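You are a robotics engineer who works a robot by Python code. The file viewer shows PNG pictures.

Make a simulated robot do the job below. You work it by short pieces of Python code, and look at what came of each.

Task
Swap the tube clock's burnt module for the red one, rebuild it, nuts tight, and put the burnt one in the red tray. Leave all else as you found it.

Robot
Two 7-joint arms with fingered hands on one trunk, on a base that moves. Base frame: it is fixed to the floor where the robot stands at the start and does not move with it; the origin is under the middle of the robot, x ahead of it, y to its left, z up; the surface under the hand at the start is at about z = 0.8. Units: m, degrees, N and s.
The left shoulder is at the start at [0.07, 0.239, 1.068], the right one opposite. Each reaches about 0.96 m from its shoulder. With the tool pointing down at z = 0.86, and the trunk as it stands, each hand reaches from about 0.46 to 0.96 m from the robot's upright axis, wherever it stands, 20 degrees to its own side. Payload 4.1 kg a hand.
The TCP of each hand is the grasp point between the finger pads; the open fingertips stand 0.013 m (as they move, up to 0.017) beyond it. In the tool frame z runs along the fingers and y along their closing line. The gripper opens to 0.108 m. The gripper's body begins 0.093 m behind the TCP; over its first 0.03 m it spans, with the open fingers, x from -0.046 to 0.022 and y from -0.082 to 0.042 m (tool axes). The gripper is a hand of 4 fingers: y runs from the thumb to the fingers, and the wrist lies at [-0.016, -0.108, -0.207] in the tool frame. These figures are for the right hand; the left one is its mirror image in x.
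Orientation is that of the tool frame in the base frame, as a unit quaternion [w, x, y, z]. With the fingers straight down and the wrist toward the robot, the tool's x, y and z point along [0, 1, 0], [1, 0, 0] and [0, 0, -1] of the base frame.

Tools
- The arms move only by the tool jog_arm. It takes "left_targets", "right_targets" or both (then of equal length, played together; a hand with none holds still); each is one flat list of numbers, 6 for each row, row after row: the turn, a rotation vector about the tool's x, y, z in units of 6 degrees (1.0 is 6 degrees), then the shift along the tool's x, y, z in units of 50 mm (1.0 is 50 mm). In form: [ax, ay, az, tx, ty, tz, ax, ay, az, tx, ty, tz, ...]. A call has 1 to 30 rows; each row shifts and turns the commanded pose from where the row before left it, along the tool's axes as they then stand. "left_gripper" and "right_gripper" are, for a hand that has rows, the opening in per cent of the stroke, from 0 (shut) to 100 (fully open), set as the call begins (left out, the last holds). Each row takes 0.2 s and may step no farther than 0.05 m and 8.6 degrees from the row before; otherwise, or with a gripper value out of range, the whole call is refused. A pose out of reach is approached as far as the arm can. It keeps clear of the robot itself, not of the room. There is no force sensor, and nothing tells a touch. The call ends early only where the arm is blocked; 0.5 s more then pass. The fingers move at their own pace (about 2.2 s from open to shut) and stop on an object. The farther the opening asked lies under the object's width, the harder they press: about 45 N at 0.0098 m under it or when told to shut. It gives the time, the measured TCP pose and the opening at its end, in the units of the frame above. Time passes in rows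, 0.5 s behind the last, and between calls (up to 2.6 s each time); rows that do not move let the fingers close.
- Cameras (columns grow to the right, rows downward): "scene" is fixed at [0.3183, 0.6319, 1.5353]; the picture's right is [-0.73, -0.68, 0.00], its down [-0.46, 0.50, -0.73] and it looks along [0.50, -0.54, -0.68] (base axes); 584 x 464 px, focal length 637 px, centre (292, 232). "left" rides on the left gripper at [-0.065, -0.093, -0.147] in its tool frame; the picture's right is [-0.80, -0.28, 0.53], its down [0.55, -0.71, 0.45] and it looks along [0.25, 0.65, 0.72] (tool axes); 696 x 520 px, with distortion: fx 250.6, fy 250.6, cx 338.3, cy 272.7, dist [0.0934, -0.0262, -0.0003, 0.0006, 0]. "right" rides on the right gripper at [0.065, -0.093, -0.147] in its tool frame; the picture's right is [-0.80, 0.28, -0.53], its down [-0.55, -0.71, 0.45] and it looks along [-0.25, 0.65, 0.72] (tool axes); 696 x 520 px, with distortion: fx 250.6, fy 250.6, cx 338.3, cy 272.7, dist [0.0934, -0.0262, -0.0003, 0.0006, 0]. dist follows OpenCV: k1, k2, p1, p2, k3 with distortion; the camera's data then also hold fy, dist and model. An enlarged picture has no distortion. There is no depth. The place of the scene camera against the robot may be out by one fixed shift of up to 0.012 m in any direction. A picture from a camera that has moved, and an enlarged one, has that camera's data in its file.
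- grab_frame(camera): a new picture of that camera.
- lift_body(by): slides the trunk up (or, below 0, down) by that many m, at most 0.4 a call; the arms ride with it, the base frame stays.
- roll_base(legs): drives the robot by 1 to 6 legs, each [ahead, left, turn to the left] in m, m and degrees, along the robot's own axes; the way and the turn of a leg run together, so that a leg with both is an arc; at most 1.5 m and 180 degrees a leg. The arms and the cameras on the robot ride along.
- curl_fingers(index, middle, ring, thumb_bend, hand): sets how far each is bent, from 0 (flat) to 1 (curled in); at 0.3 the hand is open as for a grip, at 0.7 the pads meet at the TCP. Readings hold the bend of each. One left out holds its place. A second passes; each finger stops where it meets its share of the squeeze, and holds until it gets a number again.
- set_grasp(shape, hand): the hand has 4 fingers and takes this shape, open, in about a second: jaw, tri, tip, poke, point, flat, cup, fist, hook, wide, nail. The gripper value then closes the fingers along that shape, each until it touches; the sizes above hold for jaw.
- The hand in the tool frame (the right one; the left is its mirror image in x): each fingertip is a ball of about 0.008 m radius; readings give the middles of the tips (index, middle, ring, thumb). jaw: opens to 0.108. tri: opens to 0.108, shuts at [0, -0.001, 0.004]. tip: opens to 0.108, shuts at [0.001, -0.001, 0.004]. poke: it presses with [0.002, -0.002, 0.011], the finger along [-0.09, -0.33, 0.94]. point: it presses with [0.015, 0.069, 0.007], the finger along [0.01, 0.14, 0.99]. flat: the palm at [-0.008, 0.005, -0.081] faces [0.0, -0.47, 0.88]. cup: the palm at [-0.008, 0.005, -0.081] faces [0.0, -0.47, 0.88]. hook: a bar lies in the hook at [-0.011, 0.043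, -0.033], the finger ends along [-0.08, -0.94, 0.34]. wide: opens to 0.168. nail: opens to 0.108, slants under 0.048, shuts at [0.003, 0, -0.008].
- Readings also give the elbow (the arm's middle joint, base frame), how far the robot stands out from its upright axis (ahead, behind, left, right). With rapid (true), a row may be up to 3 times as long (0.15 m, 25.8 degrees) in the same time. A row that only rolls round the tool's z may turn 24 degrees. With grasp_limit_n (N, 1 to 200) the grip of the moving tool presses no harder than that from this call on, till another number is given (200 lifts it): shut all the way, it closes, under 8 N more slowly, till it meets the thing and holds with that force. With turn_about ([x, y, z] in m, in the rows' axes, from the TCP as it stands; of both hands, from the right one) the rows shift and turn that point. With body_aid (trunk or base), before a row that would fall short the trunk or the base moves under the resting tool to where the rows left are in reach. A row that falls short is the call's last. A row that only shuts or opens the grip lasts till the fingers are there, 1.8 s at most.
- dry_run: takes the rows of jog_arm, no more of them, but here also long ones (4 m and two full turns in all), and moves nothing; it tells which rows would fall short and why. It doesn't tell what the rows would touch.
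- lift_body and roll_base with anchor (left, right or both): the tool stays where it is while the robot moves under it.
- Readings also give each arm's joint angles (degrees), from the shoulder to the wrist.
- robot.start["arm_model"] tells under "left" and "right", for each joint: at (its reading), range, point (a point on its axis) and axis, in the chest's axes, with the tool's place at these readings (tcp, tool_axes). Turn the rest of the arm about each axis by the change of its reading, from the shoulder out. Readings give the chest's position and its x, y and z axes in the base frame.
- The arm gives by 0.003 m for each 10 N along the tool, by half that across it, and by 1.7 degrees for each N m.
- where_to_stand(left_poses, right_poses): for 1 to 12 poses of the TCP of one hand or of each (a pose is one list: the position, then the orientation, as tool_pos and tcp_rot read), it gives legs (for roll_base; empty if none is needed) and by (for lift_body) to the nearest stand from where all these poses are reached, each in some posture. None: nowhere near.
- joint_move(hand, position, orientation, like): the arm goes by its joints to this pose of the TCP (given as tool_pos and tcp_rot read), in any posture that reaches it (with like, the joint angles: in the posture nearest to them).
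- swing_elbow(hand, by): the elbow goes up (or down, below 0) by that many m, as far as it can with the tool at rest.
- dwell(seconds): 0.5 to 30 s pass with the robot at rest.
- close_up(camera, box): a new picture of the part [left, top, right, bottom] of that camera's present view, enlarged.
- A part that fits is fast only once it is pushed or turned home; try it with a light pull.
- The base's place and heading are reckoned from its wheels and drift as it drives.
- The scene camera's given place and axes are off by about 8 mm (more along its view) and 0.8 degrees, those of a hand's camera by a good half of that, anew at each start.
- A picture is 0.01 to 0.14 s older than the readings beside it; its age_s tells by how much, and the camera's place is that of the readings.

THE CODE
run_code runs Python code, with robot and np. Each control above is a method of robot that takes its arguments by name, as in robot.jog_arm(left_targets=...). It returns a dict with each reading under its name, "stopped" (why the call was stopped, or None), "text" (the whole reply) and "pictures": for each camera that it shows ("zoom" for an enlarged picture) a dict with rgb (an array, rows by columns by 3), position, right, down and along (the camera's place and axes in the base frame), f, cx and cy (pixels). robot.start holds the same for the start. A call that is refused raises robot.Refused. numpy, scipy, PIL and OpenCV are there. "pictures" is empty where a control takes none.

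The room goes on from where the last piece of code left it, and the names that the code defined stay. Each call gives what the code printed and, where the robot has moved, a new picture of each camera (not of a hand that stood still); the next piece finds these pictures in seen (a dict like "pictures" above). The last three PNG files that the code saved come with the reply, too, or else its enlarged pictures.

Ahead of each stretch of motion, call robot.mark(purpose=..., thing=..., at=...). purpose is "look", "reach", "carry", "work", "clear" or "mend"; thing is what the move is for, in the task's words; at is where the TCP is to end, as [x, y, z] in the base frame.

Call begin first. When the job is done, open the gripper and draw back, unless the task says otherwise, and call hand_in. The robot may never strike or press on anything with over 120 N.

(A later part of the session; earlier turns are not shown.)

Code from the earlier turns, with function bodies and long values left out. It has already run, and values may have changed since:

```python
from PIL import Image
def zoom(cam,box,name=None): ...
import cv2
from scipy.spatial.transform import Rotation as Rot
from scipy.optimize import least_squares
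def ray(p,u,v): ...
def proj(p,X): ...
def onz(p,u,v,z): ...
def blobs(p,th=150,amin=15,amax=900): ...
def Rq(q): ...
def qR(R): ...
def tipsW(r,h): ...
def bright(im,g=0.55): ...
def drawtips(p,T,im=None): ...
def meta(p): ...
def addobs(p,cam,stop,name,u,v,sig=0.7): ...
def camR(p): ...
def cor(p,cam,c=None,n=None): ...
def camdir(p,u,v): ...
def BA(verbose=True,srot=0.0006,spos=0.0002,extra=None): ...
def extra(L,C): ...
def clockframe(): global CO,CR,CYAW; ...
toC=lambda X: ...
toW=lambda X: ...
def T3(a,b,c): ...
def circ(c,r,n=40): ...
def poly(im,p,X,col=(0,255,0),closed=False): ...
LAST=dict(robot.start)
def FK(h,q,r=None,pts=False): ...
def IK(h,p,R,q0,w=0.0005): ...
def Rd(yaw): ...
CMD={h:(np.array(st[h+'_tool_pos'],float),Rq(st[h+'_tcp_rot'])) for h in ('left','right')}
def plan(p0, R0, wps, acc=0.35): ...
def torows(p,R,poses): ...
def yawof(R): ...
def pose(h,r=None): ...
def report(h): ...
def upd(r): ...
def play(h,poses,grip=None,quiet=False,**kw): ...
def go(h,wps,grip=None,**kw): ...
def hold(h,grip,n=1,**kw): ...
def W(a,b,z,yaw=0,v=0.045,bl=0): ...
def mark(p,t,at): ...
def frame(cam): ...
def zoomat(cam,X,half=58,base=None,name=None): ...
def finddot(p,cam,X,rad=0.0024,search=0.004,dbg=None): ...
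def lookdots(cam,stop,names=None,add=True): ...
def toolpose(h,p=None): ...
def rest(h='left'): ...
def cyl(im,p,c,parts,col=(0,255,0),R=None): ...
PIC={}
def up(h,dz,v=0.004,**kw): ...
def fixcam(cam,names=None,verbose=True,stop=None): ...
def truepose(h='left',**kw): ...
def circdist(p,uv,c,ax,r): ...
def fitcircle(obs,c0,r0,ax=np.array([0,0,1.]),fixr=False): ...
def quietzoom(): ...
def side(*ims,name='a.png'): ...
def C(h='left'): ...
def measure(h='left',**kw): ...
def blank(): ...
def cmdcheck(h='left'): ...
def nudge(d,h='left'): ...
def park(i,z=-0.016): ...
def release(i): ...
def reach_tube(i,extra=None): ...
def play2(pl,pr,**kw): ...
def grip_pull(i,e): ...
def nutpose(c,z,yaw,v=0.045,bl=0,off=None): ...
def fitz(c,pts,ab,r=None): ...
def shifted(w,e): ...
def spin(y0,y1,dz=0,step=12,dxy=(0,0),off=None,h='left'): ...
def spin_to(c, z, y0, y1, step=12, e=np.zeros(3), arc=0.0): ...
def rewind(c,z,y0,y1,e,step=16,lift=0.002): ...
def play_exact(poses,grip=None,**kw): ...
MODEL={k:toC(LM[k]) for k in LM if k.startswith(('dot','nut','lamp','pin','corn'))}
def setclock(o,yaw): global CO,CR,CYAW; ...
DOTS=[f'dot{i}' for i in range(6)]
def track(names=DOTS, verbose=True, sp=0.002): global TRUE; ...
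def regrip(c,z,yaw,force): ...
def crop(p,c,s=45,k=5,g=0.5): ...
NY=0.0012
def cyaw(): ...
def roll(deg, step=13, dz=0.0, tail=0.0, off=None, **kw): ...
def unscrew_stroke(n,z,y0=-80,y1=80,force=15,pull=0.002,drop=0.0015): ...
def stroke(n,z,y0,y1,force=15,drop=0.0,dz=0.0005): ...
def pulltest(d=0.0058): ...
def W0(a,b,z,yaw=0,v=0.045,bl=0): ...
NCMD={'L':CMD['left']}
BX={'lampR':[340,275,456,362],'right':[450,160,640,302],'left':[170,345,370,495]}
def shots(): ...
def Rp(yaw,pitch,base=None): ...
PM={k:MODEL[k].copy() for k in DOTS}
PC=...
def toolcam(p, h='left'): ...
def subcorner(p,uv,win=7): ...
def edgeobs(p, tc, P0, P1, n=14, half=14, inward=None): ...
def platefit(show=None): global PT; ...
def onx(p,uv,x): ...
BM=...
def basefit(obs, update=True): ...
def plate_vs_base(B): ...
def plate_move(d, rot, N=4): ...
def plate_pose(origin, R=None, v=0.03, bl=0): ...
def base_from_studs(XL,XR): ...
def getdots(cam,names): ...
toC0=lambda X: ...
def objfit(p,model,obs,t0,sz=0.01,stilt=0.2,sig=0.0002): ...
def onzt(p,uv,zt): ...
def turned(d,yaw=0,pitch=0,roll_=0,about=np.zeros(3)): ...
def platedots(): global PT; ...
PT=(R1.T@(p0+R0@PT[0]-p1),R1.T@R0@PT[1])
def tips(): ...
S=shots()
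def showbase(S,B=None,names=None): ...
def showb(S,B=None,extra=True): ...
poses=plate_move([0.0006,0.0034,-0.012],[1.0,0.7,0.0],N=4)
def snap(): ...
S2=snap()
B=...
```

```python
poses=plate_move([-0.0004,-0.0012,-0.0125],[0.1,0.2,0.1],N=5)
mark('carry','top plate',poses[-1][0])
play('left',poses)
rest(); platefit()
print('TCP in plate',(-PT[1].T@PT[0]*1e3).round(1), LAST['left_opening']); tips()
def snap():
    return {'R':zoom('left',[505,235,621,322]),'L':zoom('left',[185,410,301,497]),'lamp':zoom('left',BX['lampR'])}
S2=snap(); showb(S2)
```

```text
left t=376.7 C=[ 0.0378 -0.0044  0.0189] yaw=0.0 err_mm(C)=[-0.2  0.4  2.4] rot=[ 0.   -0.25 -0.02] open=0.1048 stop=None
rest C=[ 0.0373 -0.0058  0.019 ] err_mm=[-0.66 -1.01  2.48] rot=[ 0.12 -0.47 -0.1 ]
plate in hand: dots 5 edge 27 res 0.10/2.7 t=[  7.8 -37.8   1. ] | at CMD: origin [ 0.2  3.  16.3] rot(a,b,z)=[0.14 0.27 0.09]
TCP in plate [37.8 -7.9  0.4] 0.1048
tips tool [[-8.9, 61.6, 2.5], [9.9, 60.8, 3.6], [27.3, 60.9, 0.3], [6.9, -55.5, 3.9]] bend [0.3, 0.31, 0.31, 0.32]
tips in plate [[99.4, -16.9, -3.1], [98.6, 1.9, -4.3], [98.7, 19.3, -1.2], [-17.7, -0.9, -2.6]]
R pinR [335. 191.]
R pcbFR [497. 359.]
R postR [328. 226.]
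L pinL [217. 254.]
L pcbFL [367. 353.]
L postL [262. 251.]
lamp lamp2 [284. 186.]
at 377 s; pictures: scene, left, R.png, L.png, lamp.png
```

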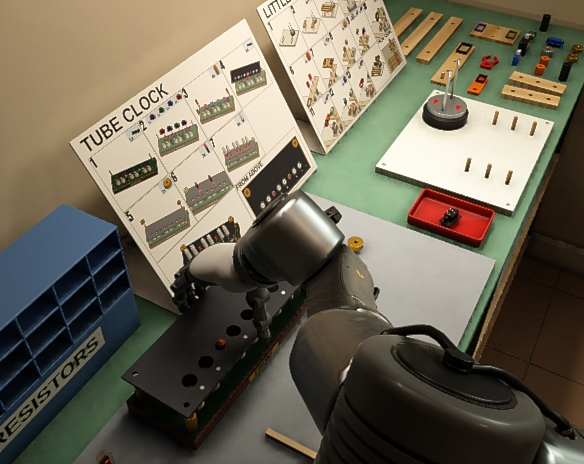

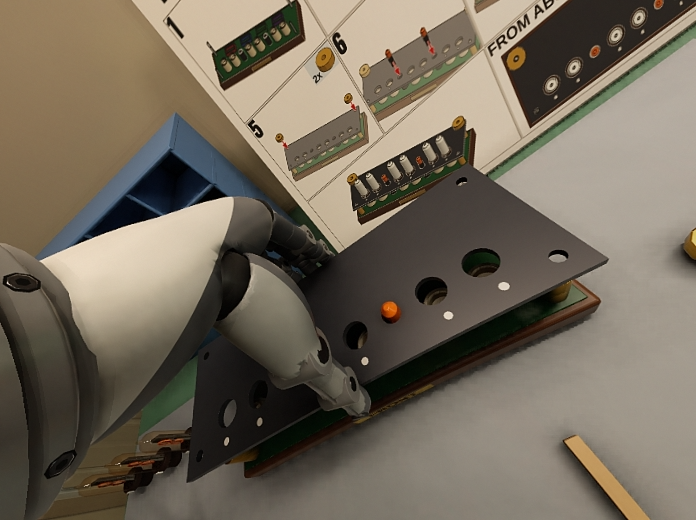

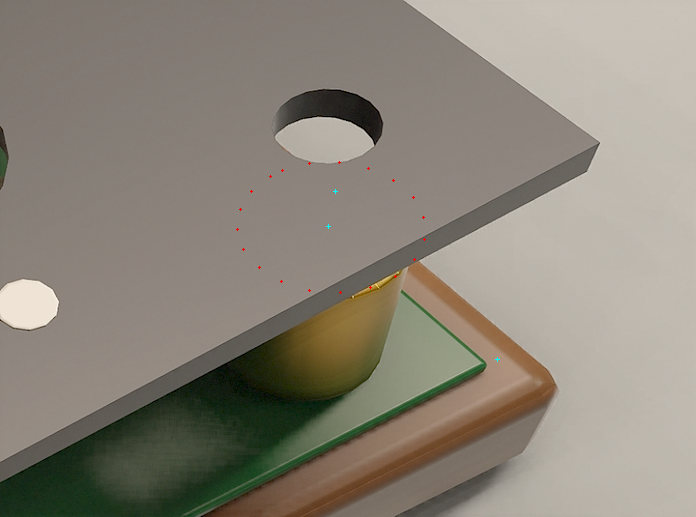

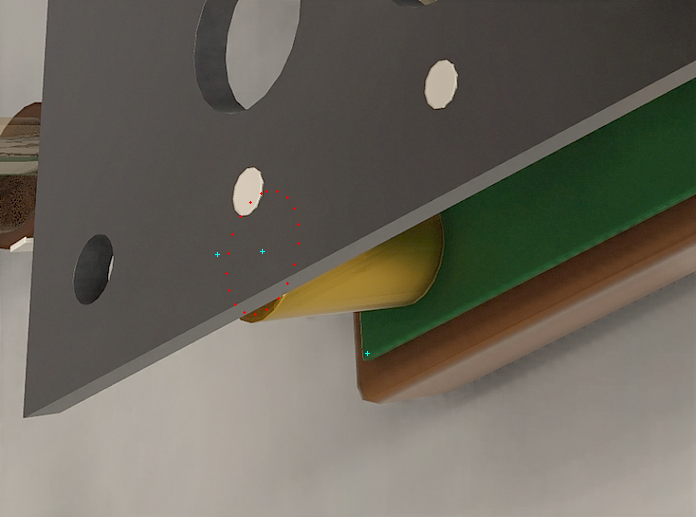

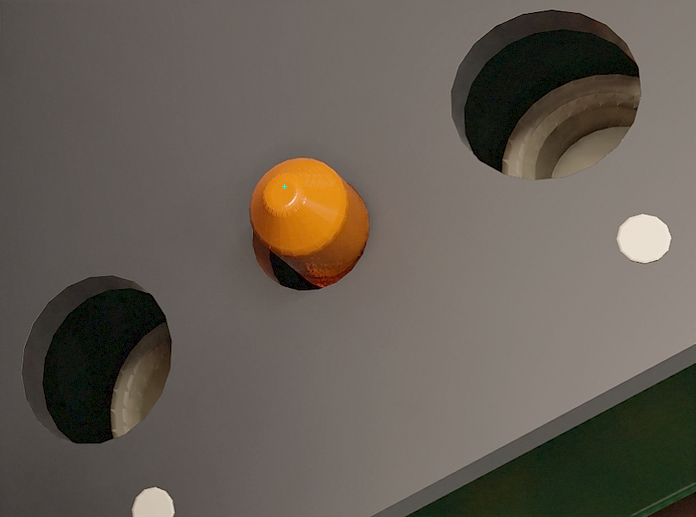

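```python
B=basefit([(S2['R'],'pcbFR',(486,367)),(S2['L'],'pcbFL',(364,360)),(S2['lamp'],'lamp2',(281,194))])
o,RR=plate_vs_base(B)
zl=zoomat('scene',toW([0.05,0.12,0.015]),half=48,name='a.png')
zr=zoomat('right',toW([0.05,-0.125,0.01]),half=36,name='b.png')
zz=zoom('left',[410,145,526,232],'c.png')
```

```text
basefit res [0.4 0.1 0.5] x mm [-0.3  0.9 -0.5] rot [ 0.06 -0.01  0.1 ]
plate in base frame: origin mm [-0.1  1.2 19. ] rot [ 0.2  -0.19 -0.1 ]
   studL hole off mm [0.1 1. ] z 16.7;   pinL hole off mm [0.1 1.2] z 16.5;   lamp1 hole off mm [-0.   1.1] z 16.2;   lamp2 hole off mm [-0.2  1.1] z 15.9;   pinR hole off mm [-0.4  1.2] z 15.5;   studR hole off mm [-0.4  1. ] z 15.8;
at 377 s; pictures: a.png, b.png, c.png
```

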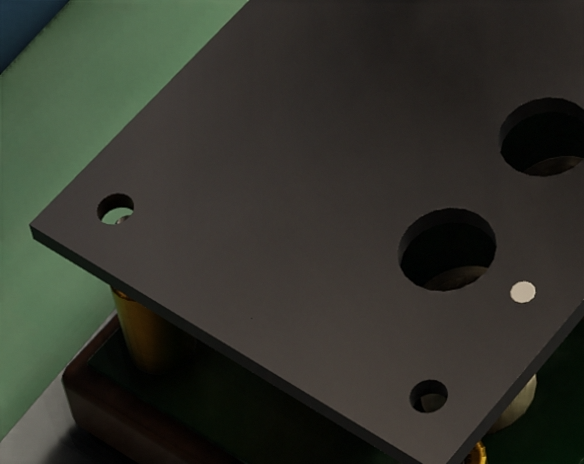

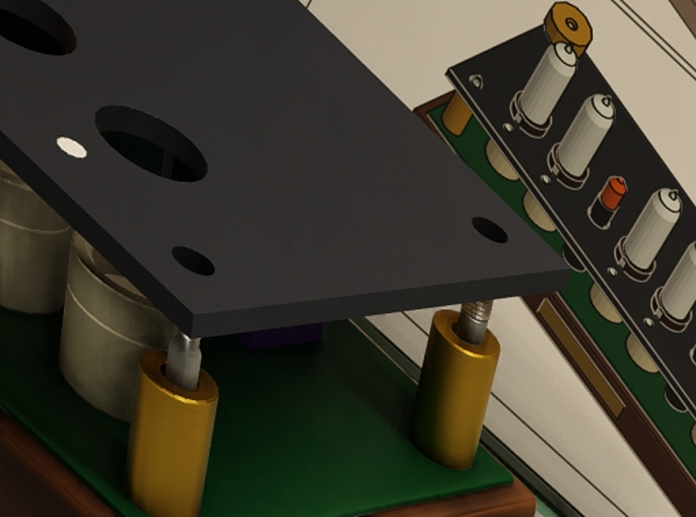

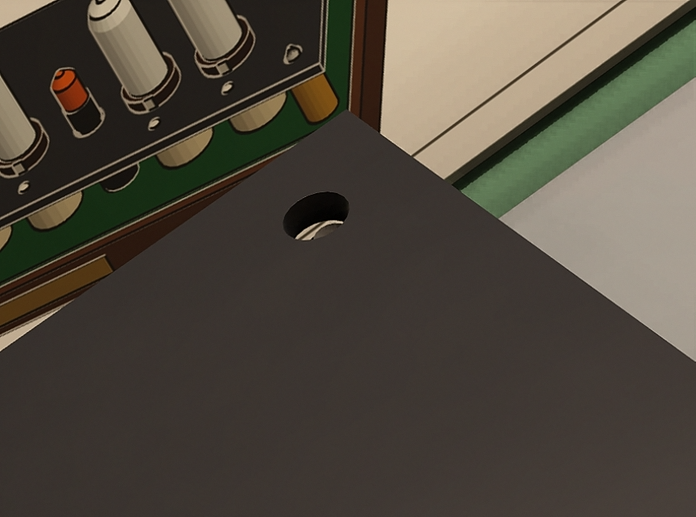

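```python
p,R=CMD['left']
poses=[nudge([0.0001,-0.0012,-0.0004])]
sv=CMD['left']; CMD['left']=poses[0]
poses+=plate_move([0,0,-0.0095],[-0.15,0.15,0.1],N=4); CMD['left']=sv
mark('carry','top plate',poses[-1][0])
play('left',poses)
rest(); platefit()
print('TCP in plate',(-PT[1].T@PT[0]*1e3).round(1), LAST['left_opening']); tips()
def snap():
    return {'R':zoom('left',[515,225,631,312]),'L':zoom('left',[175,410,291,497]),'lamp':zoom('left',BX['lampR']),'st':zoom('left',[410,145,526,232])}
S2=snap(); showb(S2)
side(*[np.asarray(Image.open(k+'.png')) for k in ('R','L')],name='a.png'); side(*[np.asarray(Image.open(k+'.png')) for k in ('lamp','st')],name='b.png')
zl=zoomat('scene',toW([0.05,0.12,0.015]),half=48,name='c.png')
```

```text
left t=378.2 C=[ 0.0378 -0.0063  0.0113] yaw=-0.1 err_mm(C)=[-0.3 -0.3  4.6] rot=[ 0.01 -0.22 -0.21] open=0.0989 stop=None
rest C=[ 0.0387 -0.0079  0.0131] err_mm=[ 0.6  -1.92  6.4 ] rot=[ 0.12 -0.32 -0.33]
plate in hand: dots 3 edge 6 res 0.26/4.7 t=[  8.6 -39.   13.6] | at CMD: origin [-1.3  2.4 -6.1] rot(a,b,z)=[ -0.52 -10.53   0.22]
TCP in plate [41.  -8.6  5.3] 0.0989
tips tool [[-8.3, 53.9, 5.1], [9.0, 55.0, 5.3], [28.0, 57.8, 0.9], [5.4, -43.4, 5.7]] bend [0.34, 0.35, 0.33, 0.34]
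tips in plate [[92.7, -16.9, -10.9], [93.7, 0.4, -11.3], [97.4, 19.3, -7.6], [-2.6, -3.2, 8.7]]
R pinR [272. 244.]
R pcbFR [437. 416.]
R postR [265. 279.]
L pinL [224. 279.]
L pcbFL [382. 377.]
L postL [271. 275.]
lamp lamp2 [251. 187.]
st studR [316. 212.]
at 378 s; pictures: scene, left, a.png, b.png, c.png
```

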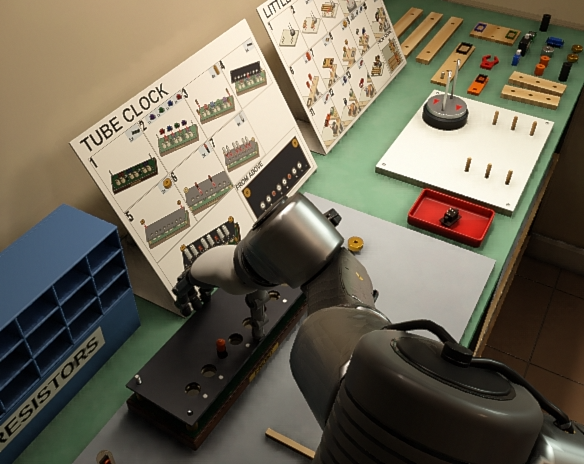

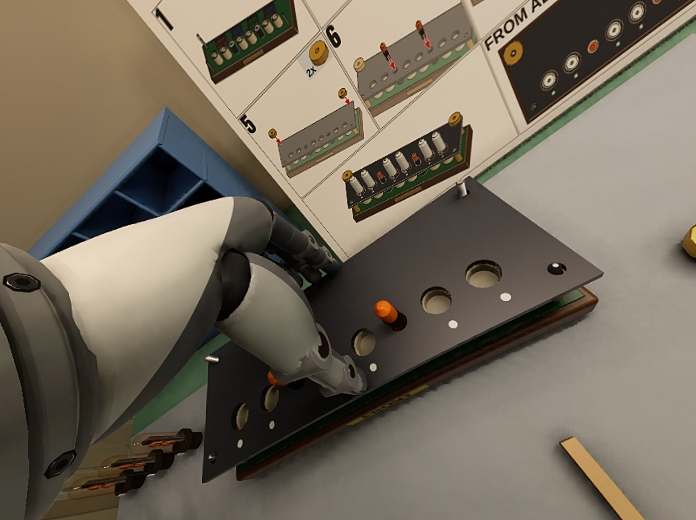

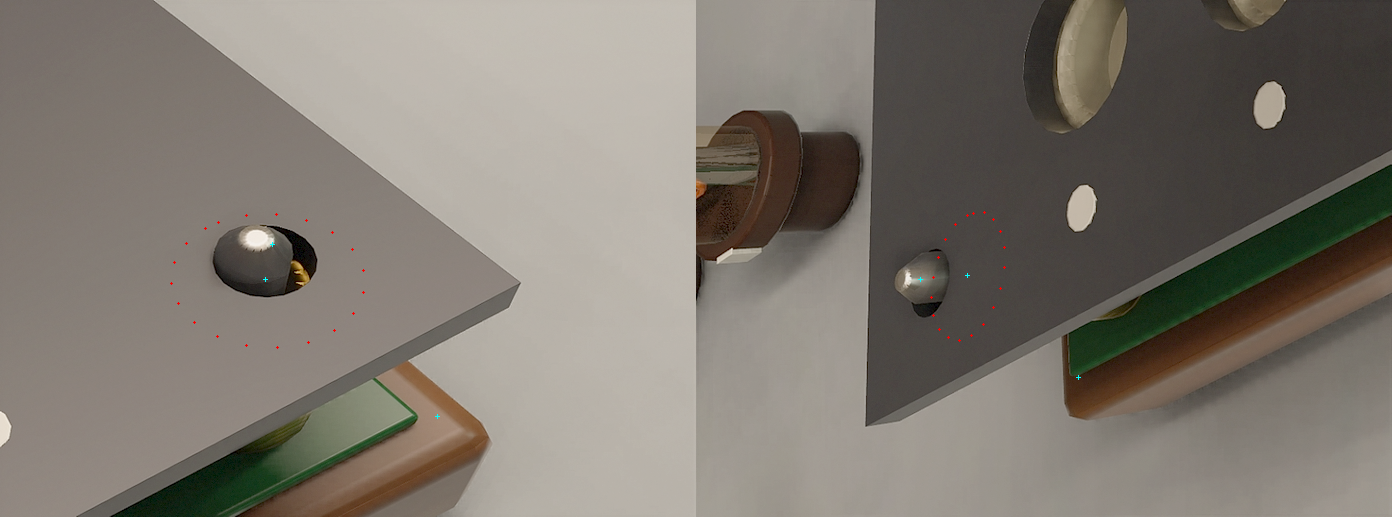

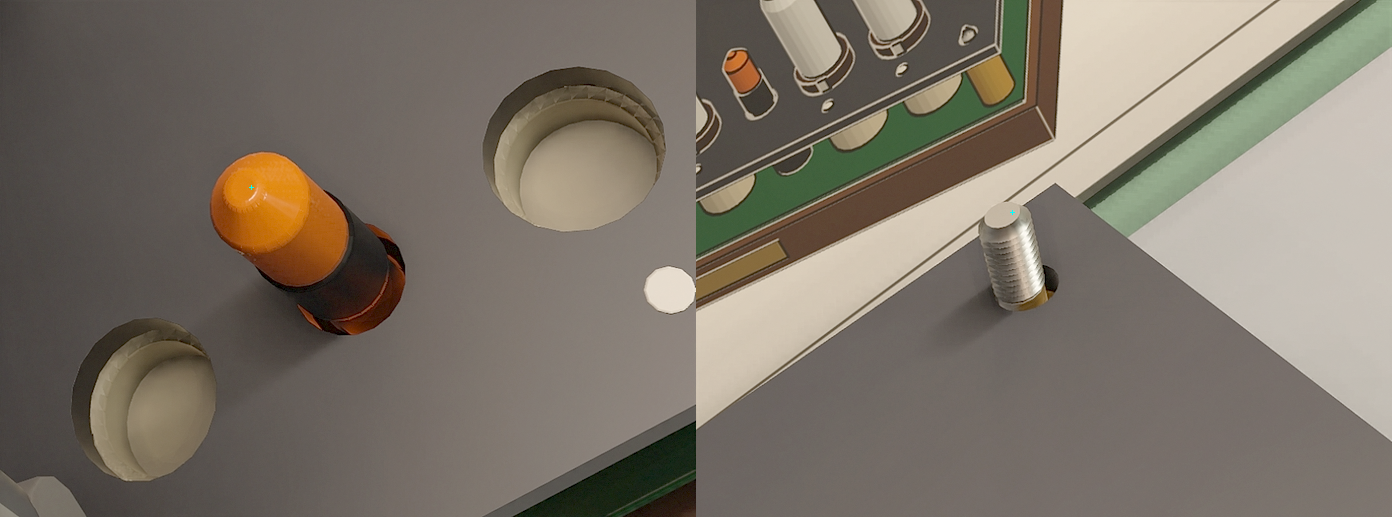

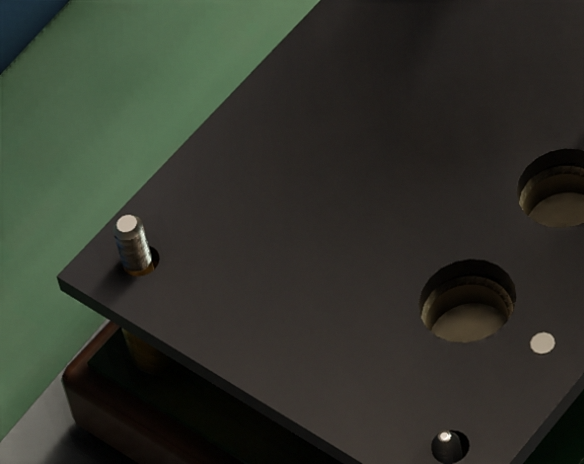

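```python
e=track(names=DOTS+['nutL','nutR'])
zr=zoomat('right',toW([0.04,-0.125,-0.005]),half=36,name='b.png')
zr2=zoomat('right',toW([0.02,0.08,-0.005]),half=36,name='a.png')
zs=zoomat('scene',toW([0.04,0.08,0.0]),half=70,name='c.png')
print(NCMD)
```

```text
track L5 S5 res=1.9 clock shift=[ 4.8 -0.5] yaw=-2.80 | true C=[ 0.0394 -0.0086  0.0127] yaw=-0.23 err=[ 0.6 -1.7  6. ] cam n=[-0.   0.2 -0.4]
{'L': (array([0.7379, 0.0181, 0.8192]), array([[-0.2436,  0.9699,  0.    ],
       [ 0.9699,  0.2436,  0.    ],
       [ 0.    ,  0.    , -1.    ]])), 'R': (array([0.7233, 0.0763, 0.8197]), array([[-0.2436,  0.9699,  0.    ],
       [ 0.9699,  0.2436,  0.    ],
       [ 0.    ,  0.    , -1.    ]]))}
at 378 s; pictures: b.png, a.png, c.png
```

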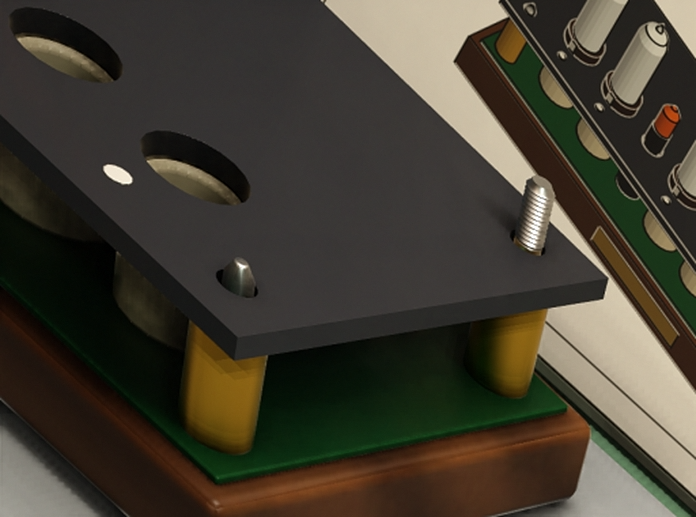

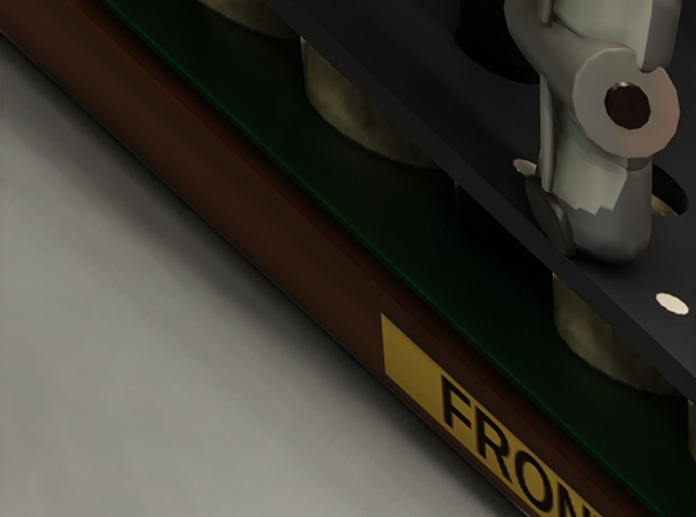

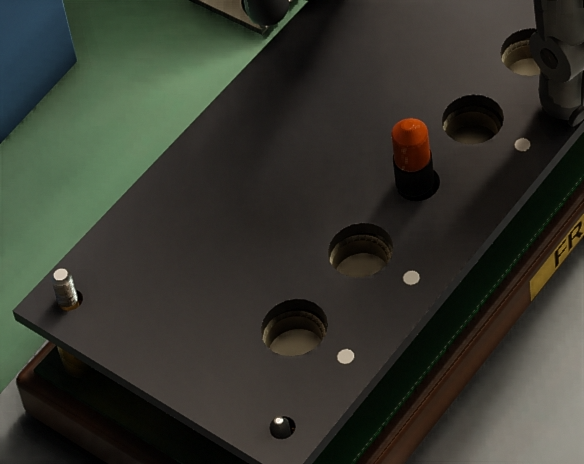

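```python
p,R=CMD['left']
mark('clear','top plate',p+[0,0,0.06])
hov=NCMD['R'][0]+[0,0,0.05]
print(toC(hov))
mid=hov.copy(); mid[2]=CO[2]+0.062
poses=plan(p,R,[(p+[0,0,0.058],R,0.025,0.025),(mid,NCMD['R'][1],0.045,0.05),(hov,NCMD['R'][1],0.03)])
for q,_ in poses: print(toC(q).round(3),end=' ')
play('left',poses[:3],grip=62,quiet=True) if False else None
```

```text
[-0.0145 -0.2104  0.004 ]
[ 0.039 -0.007  0.019] [ 0.039 -0.007  0.042] [ 0.034 -0.024  0.064] [ 0.024 -0.064  0.064] [ 0.014 -0.103  0.063] [ 0.003 -0.143  0.063] [-0.007 -0.182  0.061] [-0.014 -0.21   0.04 ] [-0.015 -0.21   0.015] [-0.015 -0.21   0.004]
at 378 s; pictures: none, as the robot has not moved
```

```python
mark('reach','right nut',hov)
play('left',poses,grip=62)
upd(robot.set_grasp(shape='tri',hand='left'))
rest()
print(NY)
zs=zoomat('scene',toW([0.04,0.0,0.0]),half=130,name='c.png')
zn=zoom('left',[300,220,500,370],'a.png')
```

```text
left t=380.8 C=[-0.0144 -0.2124  0.0036] yaw=2.7 err_mm(C)=[ 0.1 -1.9 -0.4] rot=[ 0.14 -0.34 -0.13] open=0.1038 stop=None
rest C=[-0.0138 -0.2122  0.0056] err_mm=[ 0.69 -1.75  1.59] rot=[ 0.22 -0.33 -0.27]
0.0012
at 382 s; pictures: scene, left, c.png, a.png
```

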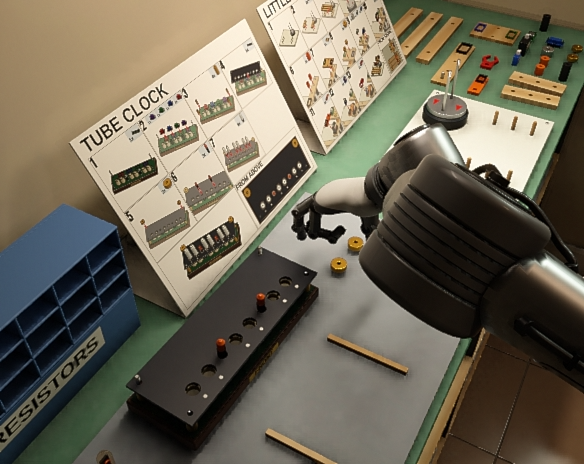

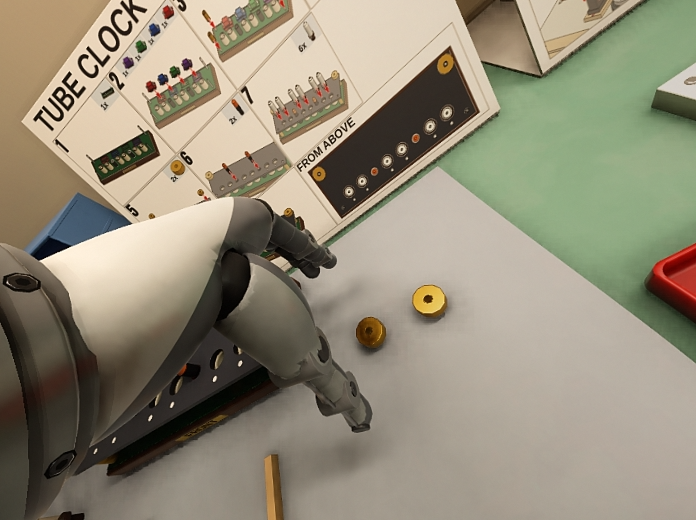

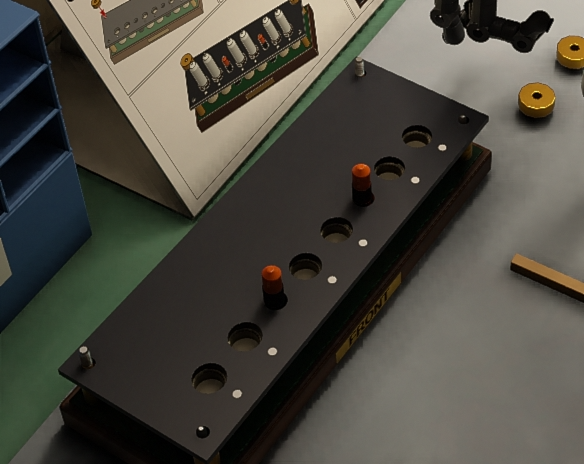

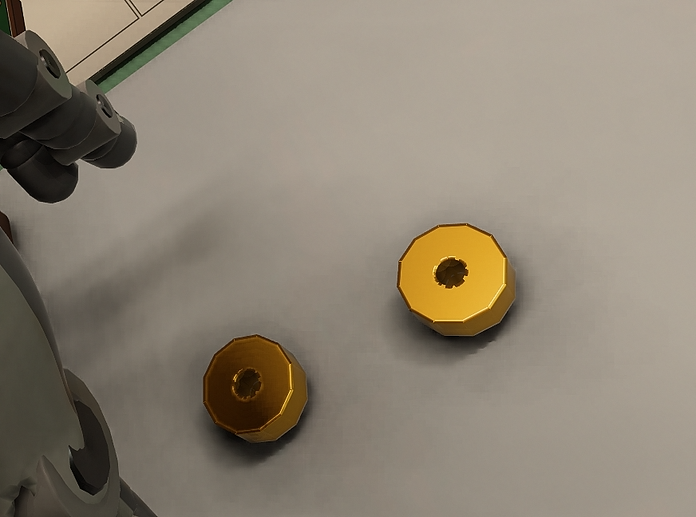

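```python
tp,tR=toolpose('left',zn)
c=cor(zn,'left')
for nm,uv in (('R',(247.5,383)),('L',(452.5,272))):
    for zz in (-0.0425,-0.044):
        X=onz(c,*uv,CO[2]+zz); ring=proj(c,circ(X,0.013)); print(nm,zz,toC(X),toC0(X),'tool',(tR.T@(X-tp)*1e3).round(1),'ring w,h',np.ptp(ring,axis=0).round(0))
zsn=zoomat('scene',onz(c,247.5,383,CO[2]-0.043),half=48,name='b.png')
side(PIC['nutRrel'],PIC['nutLfree'],name='a.png')
```

```text
R -0.0425 [-0.0109 -0.2159 -0.0425] [-0.0167 -0.2156 -0.0425] tool [-4.   2.5 48.1] ring w,h [ 93. 101.]
R -0.044 [-0.0102 -0.2154 -0.044 ] [-0.0159 -0.2151 -0.044 ] tool [-3.5  3.2 49.6] ring w,h [ 92. 100.]
L -0.0425 [-0.0108 -0.2732 -0.0425] [-0.0193 -0.2729 -0.0425] tool [-61.3   0.1  47.9] ring w,h [113. 103.]
L -0.044 [-0.01   -0.2732 -0.044 ] [-0.0186 -0.2729 -0.044 ] tool [-61.3   0.8  49.4] ring w,h [112. 102.]
at 382 s; pictures: b.png, a.png
```

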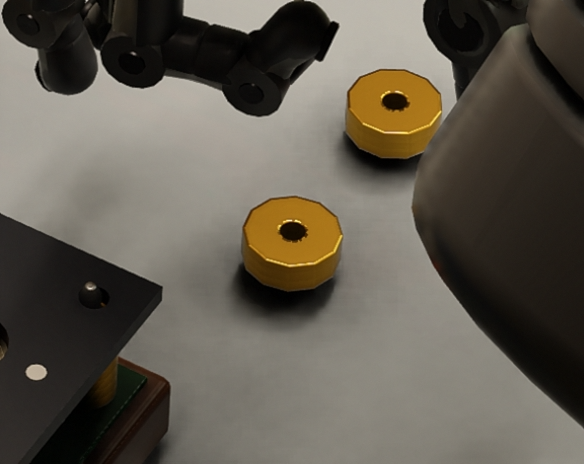

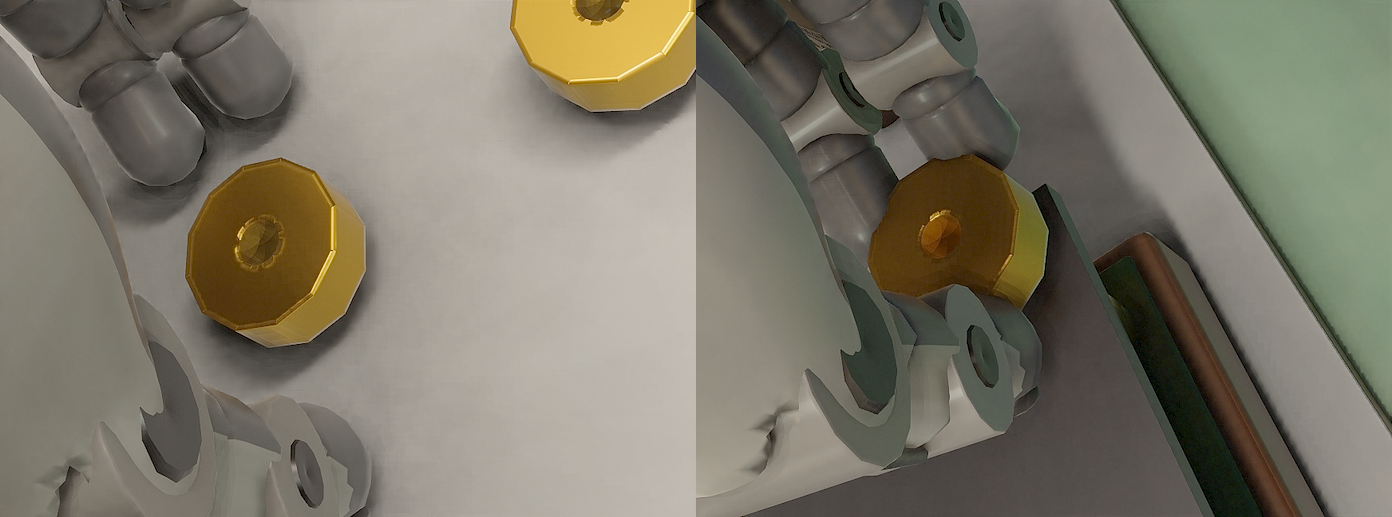

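```python
p,R=CMD['left']; tgt=p+R@np.array([-0.0041,0.0016,0.0492])
mark('reach','right nut',tgt)
go('left',[(p+R@np.array([-0.0041,0.0016,0.02]),R,0.02,0.01),(tgt,R,0.012)],grip=40)
rest()
ZB=[290,270,426,372]
za=zoom('left',ZB,'a.png')
def nutobs(p,uv,zt=0.0005):
    X=onzt(p,uv,zt); print('nut in tool',(np.array(X)*1e3).round(1)); return X
for uv in ((243,236),(259,242)): nutobs(za,uv)
```

```text
left t=383.0 C=[-0.0139 -0.2162 -0.0437] yaw=2.7 err_mm(C)=[-1.2 -1.8  1.5] rot=[ 0.14 -0.34 -0.13] open=0.0522 stop=None
rest C=[-0.0117 -0.2161 -0.0423] err_mm=[ 1.06 -1.67  2.92] rot=[ 0.14 -0.47 -0.19]
nut in tool [-0.5  1.2  0.5]
nut in tool [-2.5 -1.1  0.5]
at 383 s; pictures: scene, left, a.png
```

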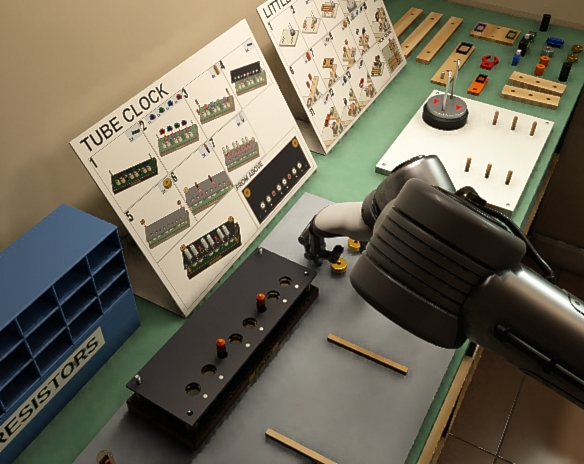

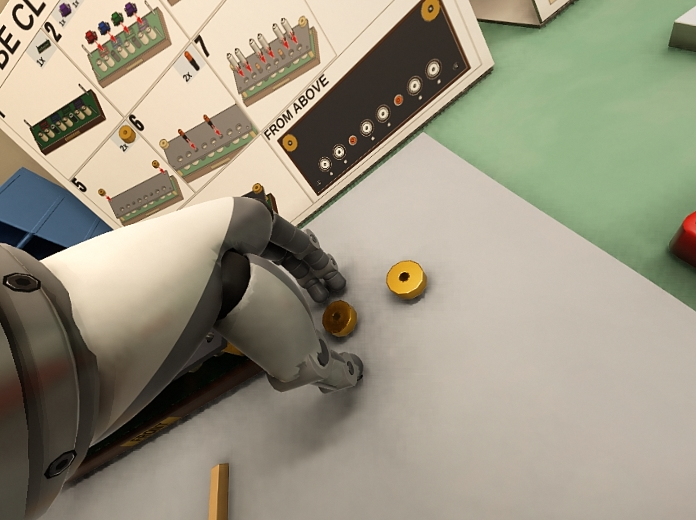

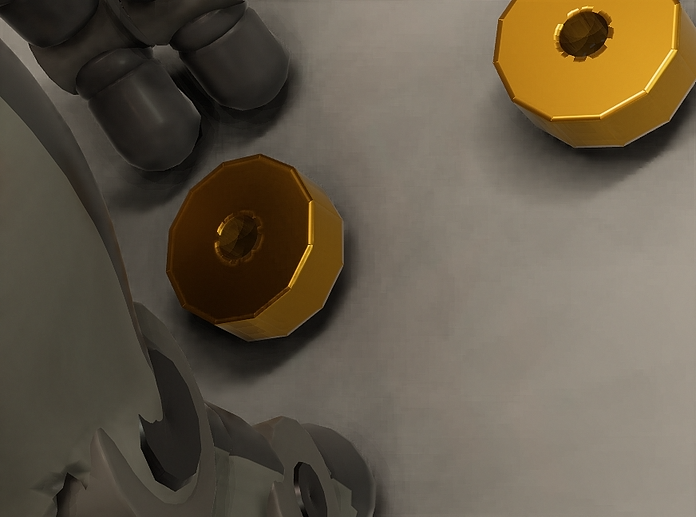

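```python
mark('reach','right nut',CMD['left'][0])
hold('left',0,grasp_limit_n=15)
zb=zoom('left',ZB)
NR=(0.0809,-0.1337); NL=(0.081,0.1338)
p,R=CMD['left']
hov=shifted(nutpose(NR,0.033,74,v=0.02),[0,-0.001,0.002])
mid=nutpose((0.0,-0.205),0.042,25,v=0.035,bl=0.04)
top=nutpose(NR,0.045,70,v=0.04,bl=0.012)
poses=plan(p,R,[(p+[0,0,0.02],R,0.012,0.008),mid,top,hov])
for q,RR in poses: print(toC(q).round(3),round(yawof(RR)-np.degrees(CYAW)),end='; ')
mark('carry','right nut',hov[0])
play('left',poses)
e=track(names=DOTS+['nutL'])
zc=zoom('left',ZB); side(zb,zc)
zr=zoomat('right',toW([0.081,-0.1337,0.018]),half=25,name='b.png')
```

```text
left t=383.7 C=[-0.0141 -0.2163 -0.0442] yaw=2.5 err_mm(C)=[-1.4 -1.8  1. ] rot=[ 0.22 -0.26 -0.29] open=0.0287 stop=None
[-0.013 -0.214 -0.035] 3; [-0.012 -0.214 -0.02 ] 5; [-0.009 -0.212 -0.004] 10; [-0.006 -0.209  0.013] 16; [-0.002 -0.207  0.03 ] 22; [ 0.005 -0.2    0.041] 28; [ 0.017 -0.191  0.043] 35; [ 0.028 -0.18   0.043] 41; [ 0.04  -0.17   0.044] 48; [ 0.052 -0.16   0.044] 54; [ 0.064 -0.149  0.044] 61; [ 0.076 -0.139  0.045] 67; [ 0.081 -0.134  0.038] 72; [ 0.081 -0.134  0.031] 74; left t=387.0 C=[ 0.0823 -0.1357  0.0323] yaw=73.5 err_mm(C)=[ 1.5 -1.8  1.3] rot=[ 0.03  0.11 -0.46] open=0.0167 stop=None
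track L0 S7 res=2.2 clock shift=[ 4.6 -0.5] yaw=-2.81 | true C=[ 0.0827 -0.135   0.0317] yaw=73.67 err=[ 1.7 -1.1  0.7] cam n=[0. 0. 0.]
at 387 s; pictures: scene, left, a.png, b.png
```

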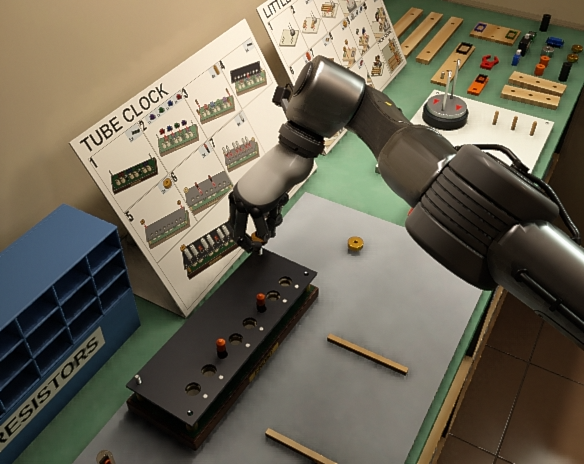

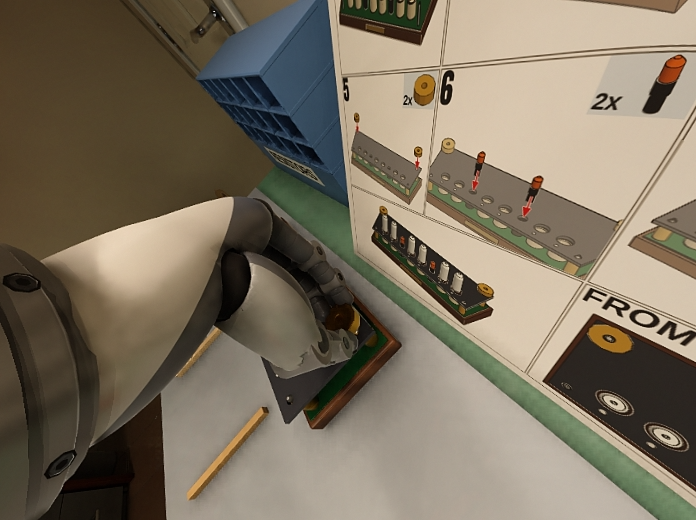

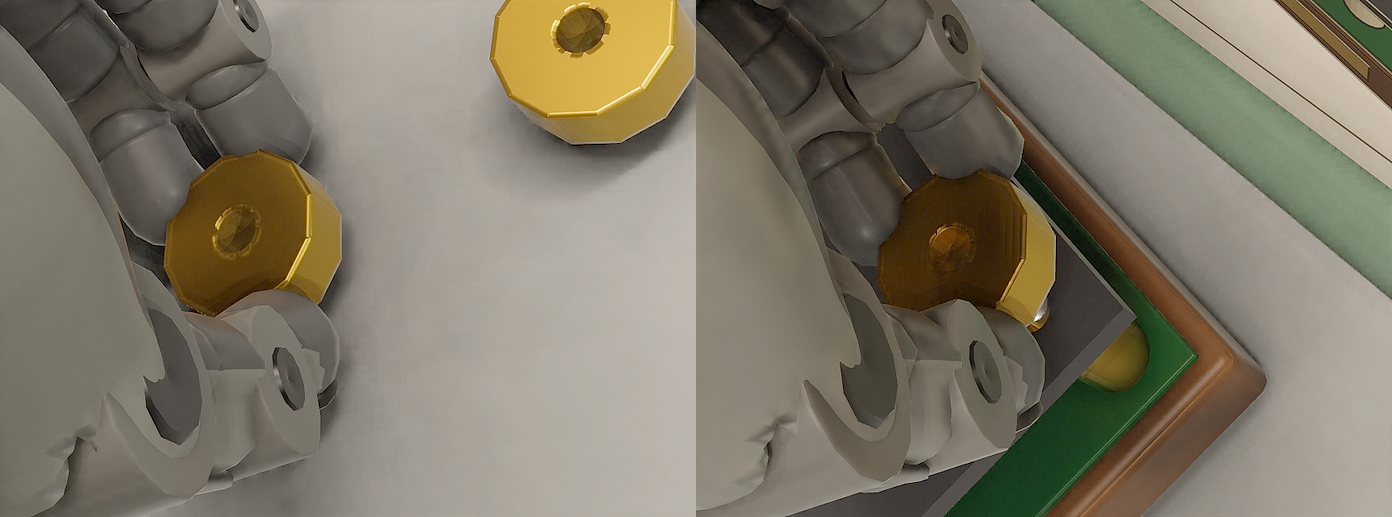

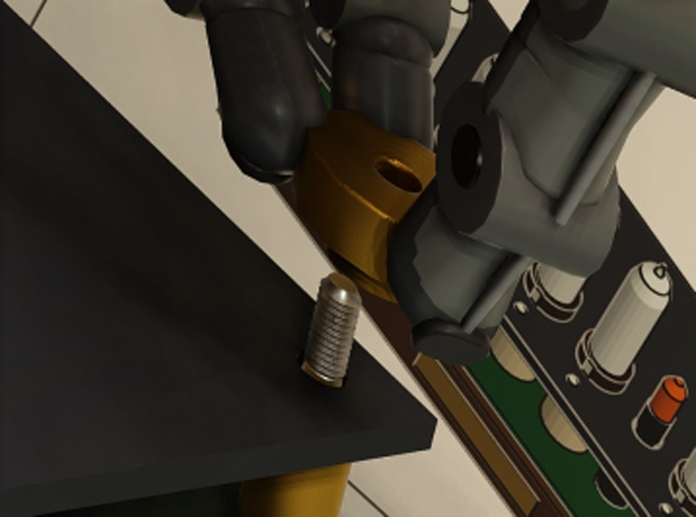

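```python
zc=zoom('left',[295,280,411,367],'a.png')
zs=zoomat('scene',toW([0.081,-0.1337,0.02]),half=30,name='c.png')
def vline(p,cam,c,z0,z1,name,n=None):
    cc=cor(p,cam,n=n) if n is not None else cor(p,cam); im=bright(p['rgb']).copy()
    for z in np.arange(z0,z1+1e-6,0.002):
        uv=proj(cc,toW([c[0],c[1],z])); cv2.circle(im,(int(round(uv[0])),int(round(uv[1]))),1,(0,255,255),-1)
    Image.fromarray(im).save(name)
    return [proj(cc,toW([c[0],c[1],z])).round(1) for z in (0.0126,0.031)]
print(vline(zr,'right',NR,0.0126,0.0326,'b.png'))
print(vline(zs,'scene',NR,0.0126,0.0326,'c.png'))
print(vline(zc,'left',NR,0.0126,0.0326,'a.png'))
```

```text
[array([338.4, 291.7]), array([366.5, 168.5])]
[array([293.8, 267.2]), array([290.7, 179.8])]
[array([314. , 273.9]), array([239.4, 230.5])]
at 387 s; pictures: b.png, c.png, a.png
```

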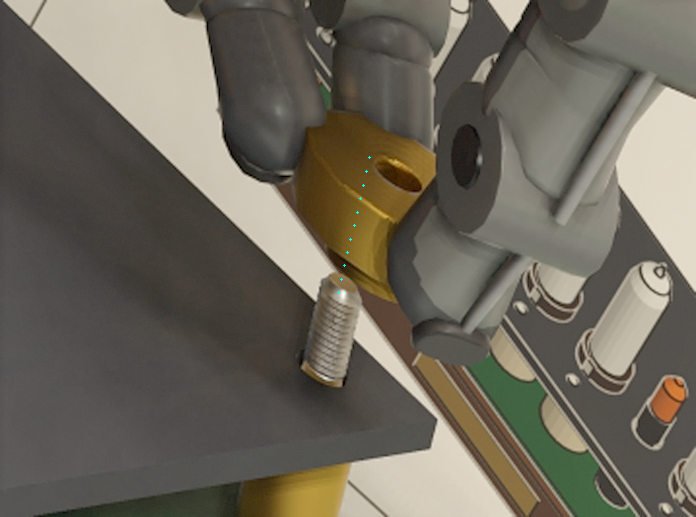

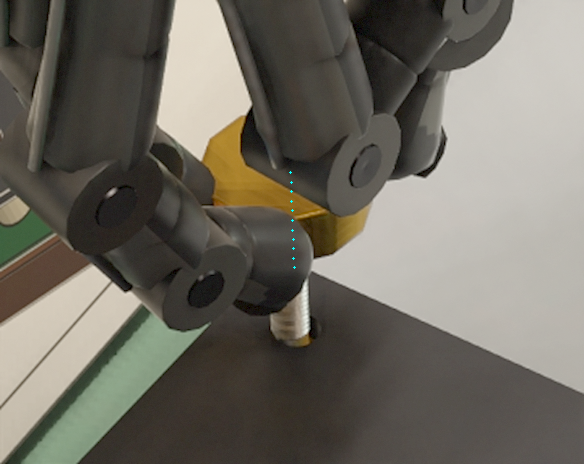

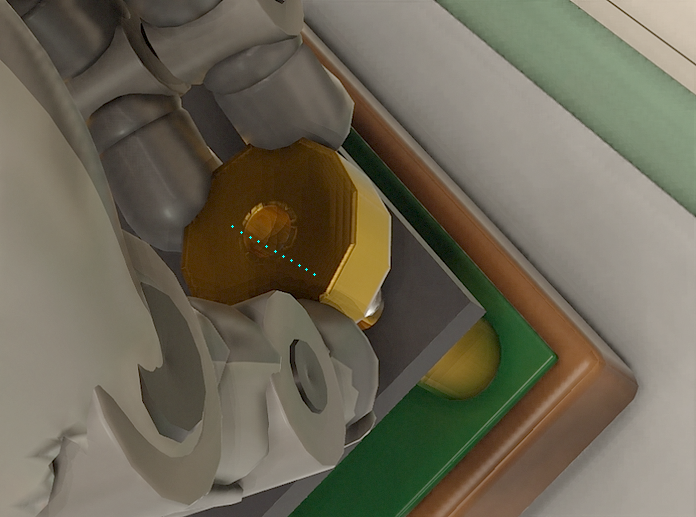

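```python
print(PC, PM['dot0'])
bo=[('R','pinR',(256,238)),('R','pcbFR',(416,417)),('L','pinL',(210,279)),('L','pcbFL',(376,376)),('st','studR',(307,214)),('lamp','lamp2',(246,186))]
po=[('L',PM['dot0'],(385,208)),('L',PM['dot1'],(573,105)),('lamp',PM['dot4'],(669,290)),('R',PC['FR'],(520,283)),('L',PC['FL'],(170,426)),('st',PC['BR'],(361,183))]
tp,tR=toolpose('left',S2['R']); t0=tR.T@(CO-tp); R0=tR.T@CR
def f(x):
    R=R0@Rot.from_rotvec(x[3:6]).as_matrix(); t=t0+R0@x[:3]; rs=[]; Q=Rot.from_euler('z',x[8]).as_matrix()
    for k,n,uv in bo:
        o,d=ray(toolcam(S2[k]),*uv); rs.append(np.cross(t+R@BM[n]-o,d)/0.0002)
    for k,X,uv in po:
        o,d=ray(toolcam(S2[k]),*uv); rs.append(np.cross(t+R@(Q@X+[x[6],x[7],x[9]])-o,d)/0.0002)
    return np.concatenate(rs+[x[3:5]/0.005,[x[9]/0.0005]])
s=least_squares(f,np.zeros(10),x_scale=0.001,loss='soft_l1'); print((s.x*1e3).round(2),np.linalg.norm(s.fun[:-3].reshape(-1,3),axis=1).round(1))
POFF=s.x[6:9].copy()
zf=zoom('left',[255,355,371,442],'b.png')
```

```text
{'FR': array([-0.011 , -0.1453, -0.0002]), 'FL': array([-0.011 ,  0.1453, -0.0002]), 'BR': array([ 0.0925, -0.1453, -0.0002]), 'BL': array([ 0.0925,  0.1453, -0.0002])} [0.     0.1058 0.    ]
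[ 1.39 -0.17  0.16  3.27 -2.1   1.89 -1.28 -0.27 -0.86  0.29] [2.1 2.4 3.7 0.7 0.8 1.1 0.3 0.5 2.  0.4 0.5 0.9]
at 387 s; pictures: b.png
```

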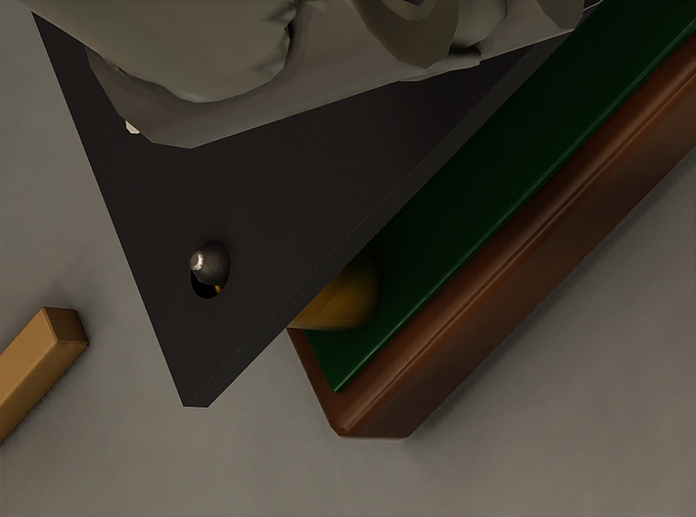

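```python
def p2b(X):  # plate frame -> base frame
    return Rot.from_euler('z',POFF[2]).as_matrix()@np.asarray(X)+[POFF[0],POFF[1],0]
def b2p(X): return Rot.from_euler('z',-POFF[2]).as_matrix()@(np.asarray(X)-[POFF[0],POFF[1],0])
MODEL['nutR']=b2p(BM['studR']); MODEL['nutL']=b2p(BM['studL']); setclock(CO,CYAW); print(MODEL['nutR'],MODEL['nutL'])
def relfit(obs):
    # plate frame in the tool frame from (picture, point in plate frame, uv)
    tp,tR=toolpose('left',obs[0][0]); t0=tR.T@(CO-tp); R0=tR.T@CR
    def f(x):
        R=R0@Rot.from_rotvec(x[3:]).as_matrix(); t=t0+R0@x[:3]; rs=[]
        for p,X,uv in obs:
            o,d=ray(toolcam(p),*uv); rs.append(np.cross(t+R@np.asarray(X)-o,d)/0.00025)
        return np.concatenate(rs+[x[:2]/0.003,[x[2]/0.001],x[3:5]/0.002,[x[5]/0.01]])
    s=least_squares(f,np.zeros(6),x_scale=0.001,loss='soft_l1',f_scale=2); R=R0@Rot.from_rotvec(s.x[3:]).as_matrix(); t=t0+R0@s.x[:3]
    print('relfit res',np.linalg.norm(s.fun[:-6].reshape(-1,3),axis=1).round(1),'x mm',(s.x[:3]*1e3).round(1),'rot',np.degrees(s.x[3:]).round(2),'TCP',(-R.T@t*1e3).round(1))
    return t,R
t,R=relfit([(zf,b2p(BM['pinR']),(199,261)),(zf,b2p(BM['pcbFR']),(335,391)),(zf,PC['FR'],(184,405)),(zc,PC['BR'],(486,312))])
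o1,d1=ray(toolcam(zc),270,230); o1=R.T@(o1-t); d1=R.T@d1
cr=cor(zr,'right'); o2,d2=ray(cr,339,280); o2=toC(o2).astype(float) if False else (o2-CO)@CR; d2=d2@CR
sh=MODEL['nutR']-(o2+d2*((MODEL['nutR']-o2)@d2)); print('right cam shift',sh*1e3)
o2b,d2b=ray(cr,398,175); o2b=(o2b-CO)@CR+sh; d2b=d2b@CR
def meet(o1,d1,o2,d2):
    s=np.linalg.lstsq(np.array([d1,-d2]).T,o2-o1,rcond=None)[0]; a,b=o1+s[0]*d1,o2+s[1]*d2; return (a+b)/2,np.linalg.norm(a-b)
X,gap=meet(o1,d1,o2b,d2b); print('nut top',(X*1e3).round(1),gap*1e3,'vs stud',((X-MODEL['nutR'])*1e3).round(1),'in tool',((t+R@X)*1e3).round(1))
# tilt of the nut from its outline
def nutfit(p,pts,hole,X0,sz=0.0005):
    tc=toolcam(p)
    def f(x):
        c=X0+x[:3]; n=np.array([x[3],x[4],1.0]); n/=np.linalg.norm(n); rs=[]
        for uv in pts:
            o,d=ray(tc,*uv); P=o+d*((c-o)@n)/(d@n); rs.append((np.linalg.norm(P-c)-0.013)/0.00015)
        o,d=ray(tc,*hole); rs+=list(np.cross(c-o,d)/0.0001)
        return np.array(rs+[x[2]/sz,x[3]/0.3,x[4]/0.3])
    s=least_squares(f,np.zeros(5),x_scale=0.001); print('nut',((X0+s.x[:3])*1e3).round(1),'axis tilt (tool x,y) deg',np.degrees(s.x[3:]).round(1),'res',s.fun.round(1)); return X0+s.x[:3],s.x[3:]
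nutfit(zc,[(304,139),(339,154),(358,194),(354,246),(330,289),(215,175),(188,218),(185,266)],(270,230),t+R@X)
```

```text
[ 0.0823 -0.1333  0.0126] [0.0821 0.1342 0.0126]
relfit res [3.  1.6 1.5 1.2] x mm [ 4.4 -1.1  0.8] rot [ 0.03  0.02 -1.5 ] TCP [  81.8 -131.8   31. ]
right cam shift [ 0.1737 -0.8634 -0.6996]
nut top [  83.9 -136.5   32. ] 2.3550459608457963 vs stud [ 1.6 -3.1 19.4] in tool [-3.3 -3.9 -1. ]
nut [-1.9 -2.1 -0.1] axis tilt (tool x,y) deg [-0.2 -4.4] res [-3.7 -1.2 -0.9  0.1 -0.7  0.4  2.2 -2.9 -0.2 -2.2  1.5  1.8 -0.  -0.3]
at 387 s; pictures: none, as the robot has not moved
```

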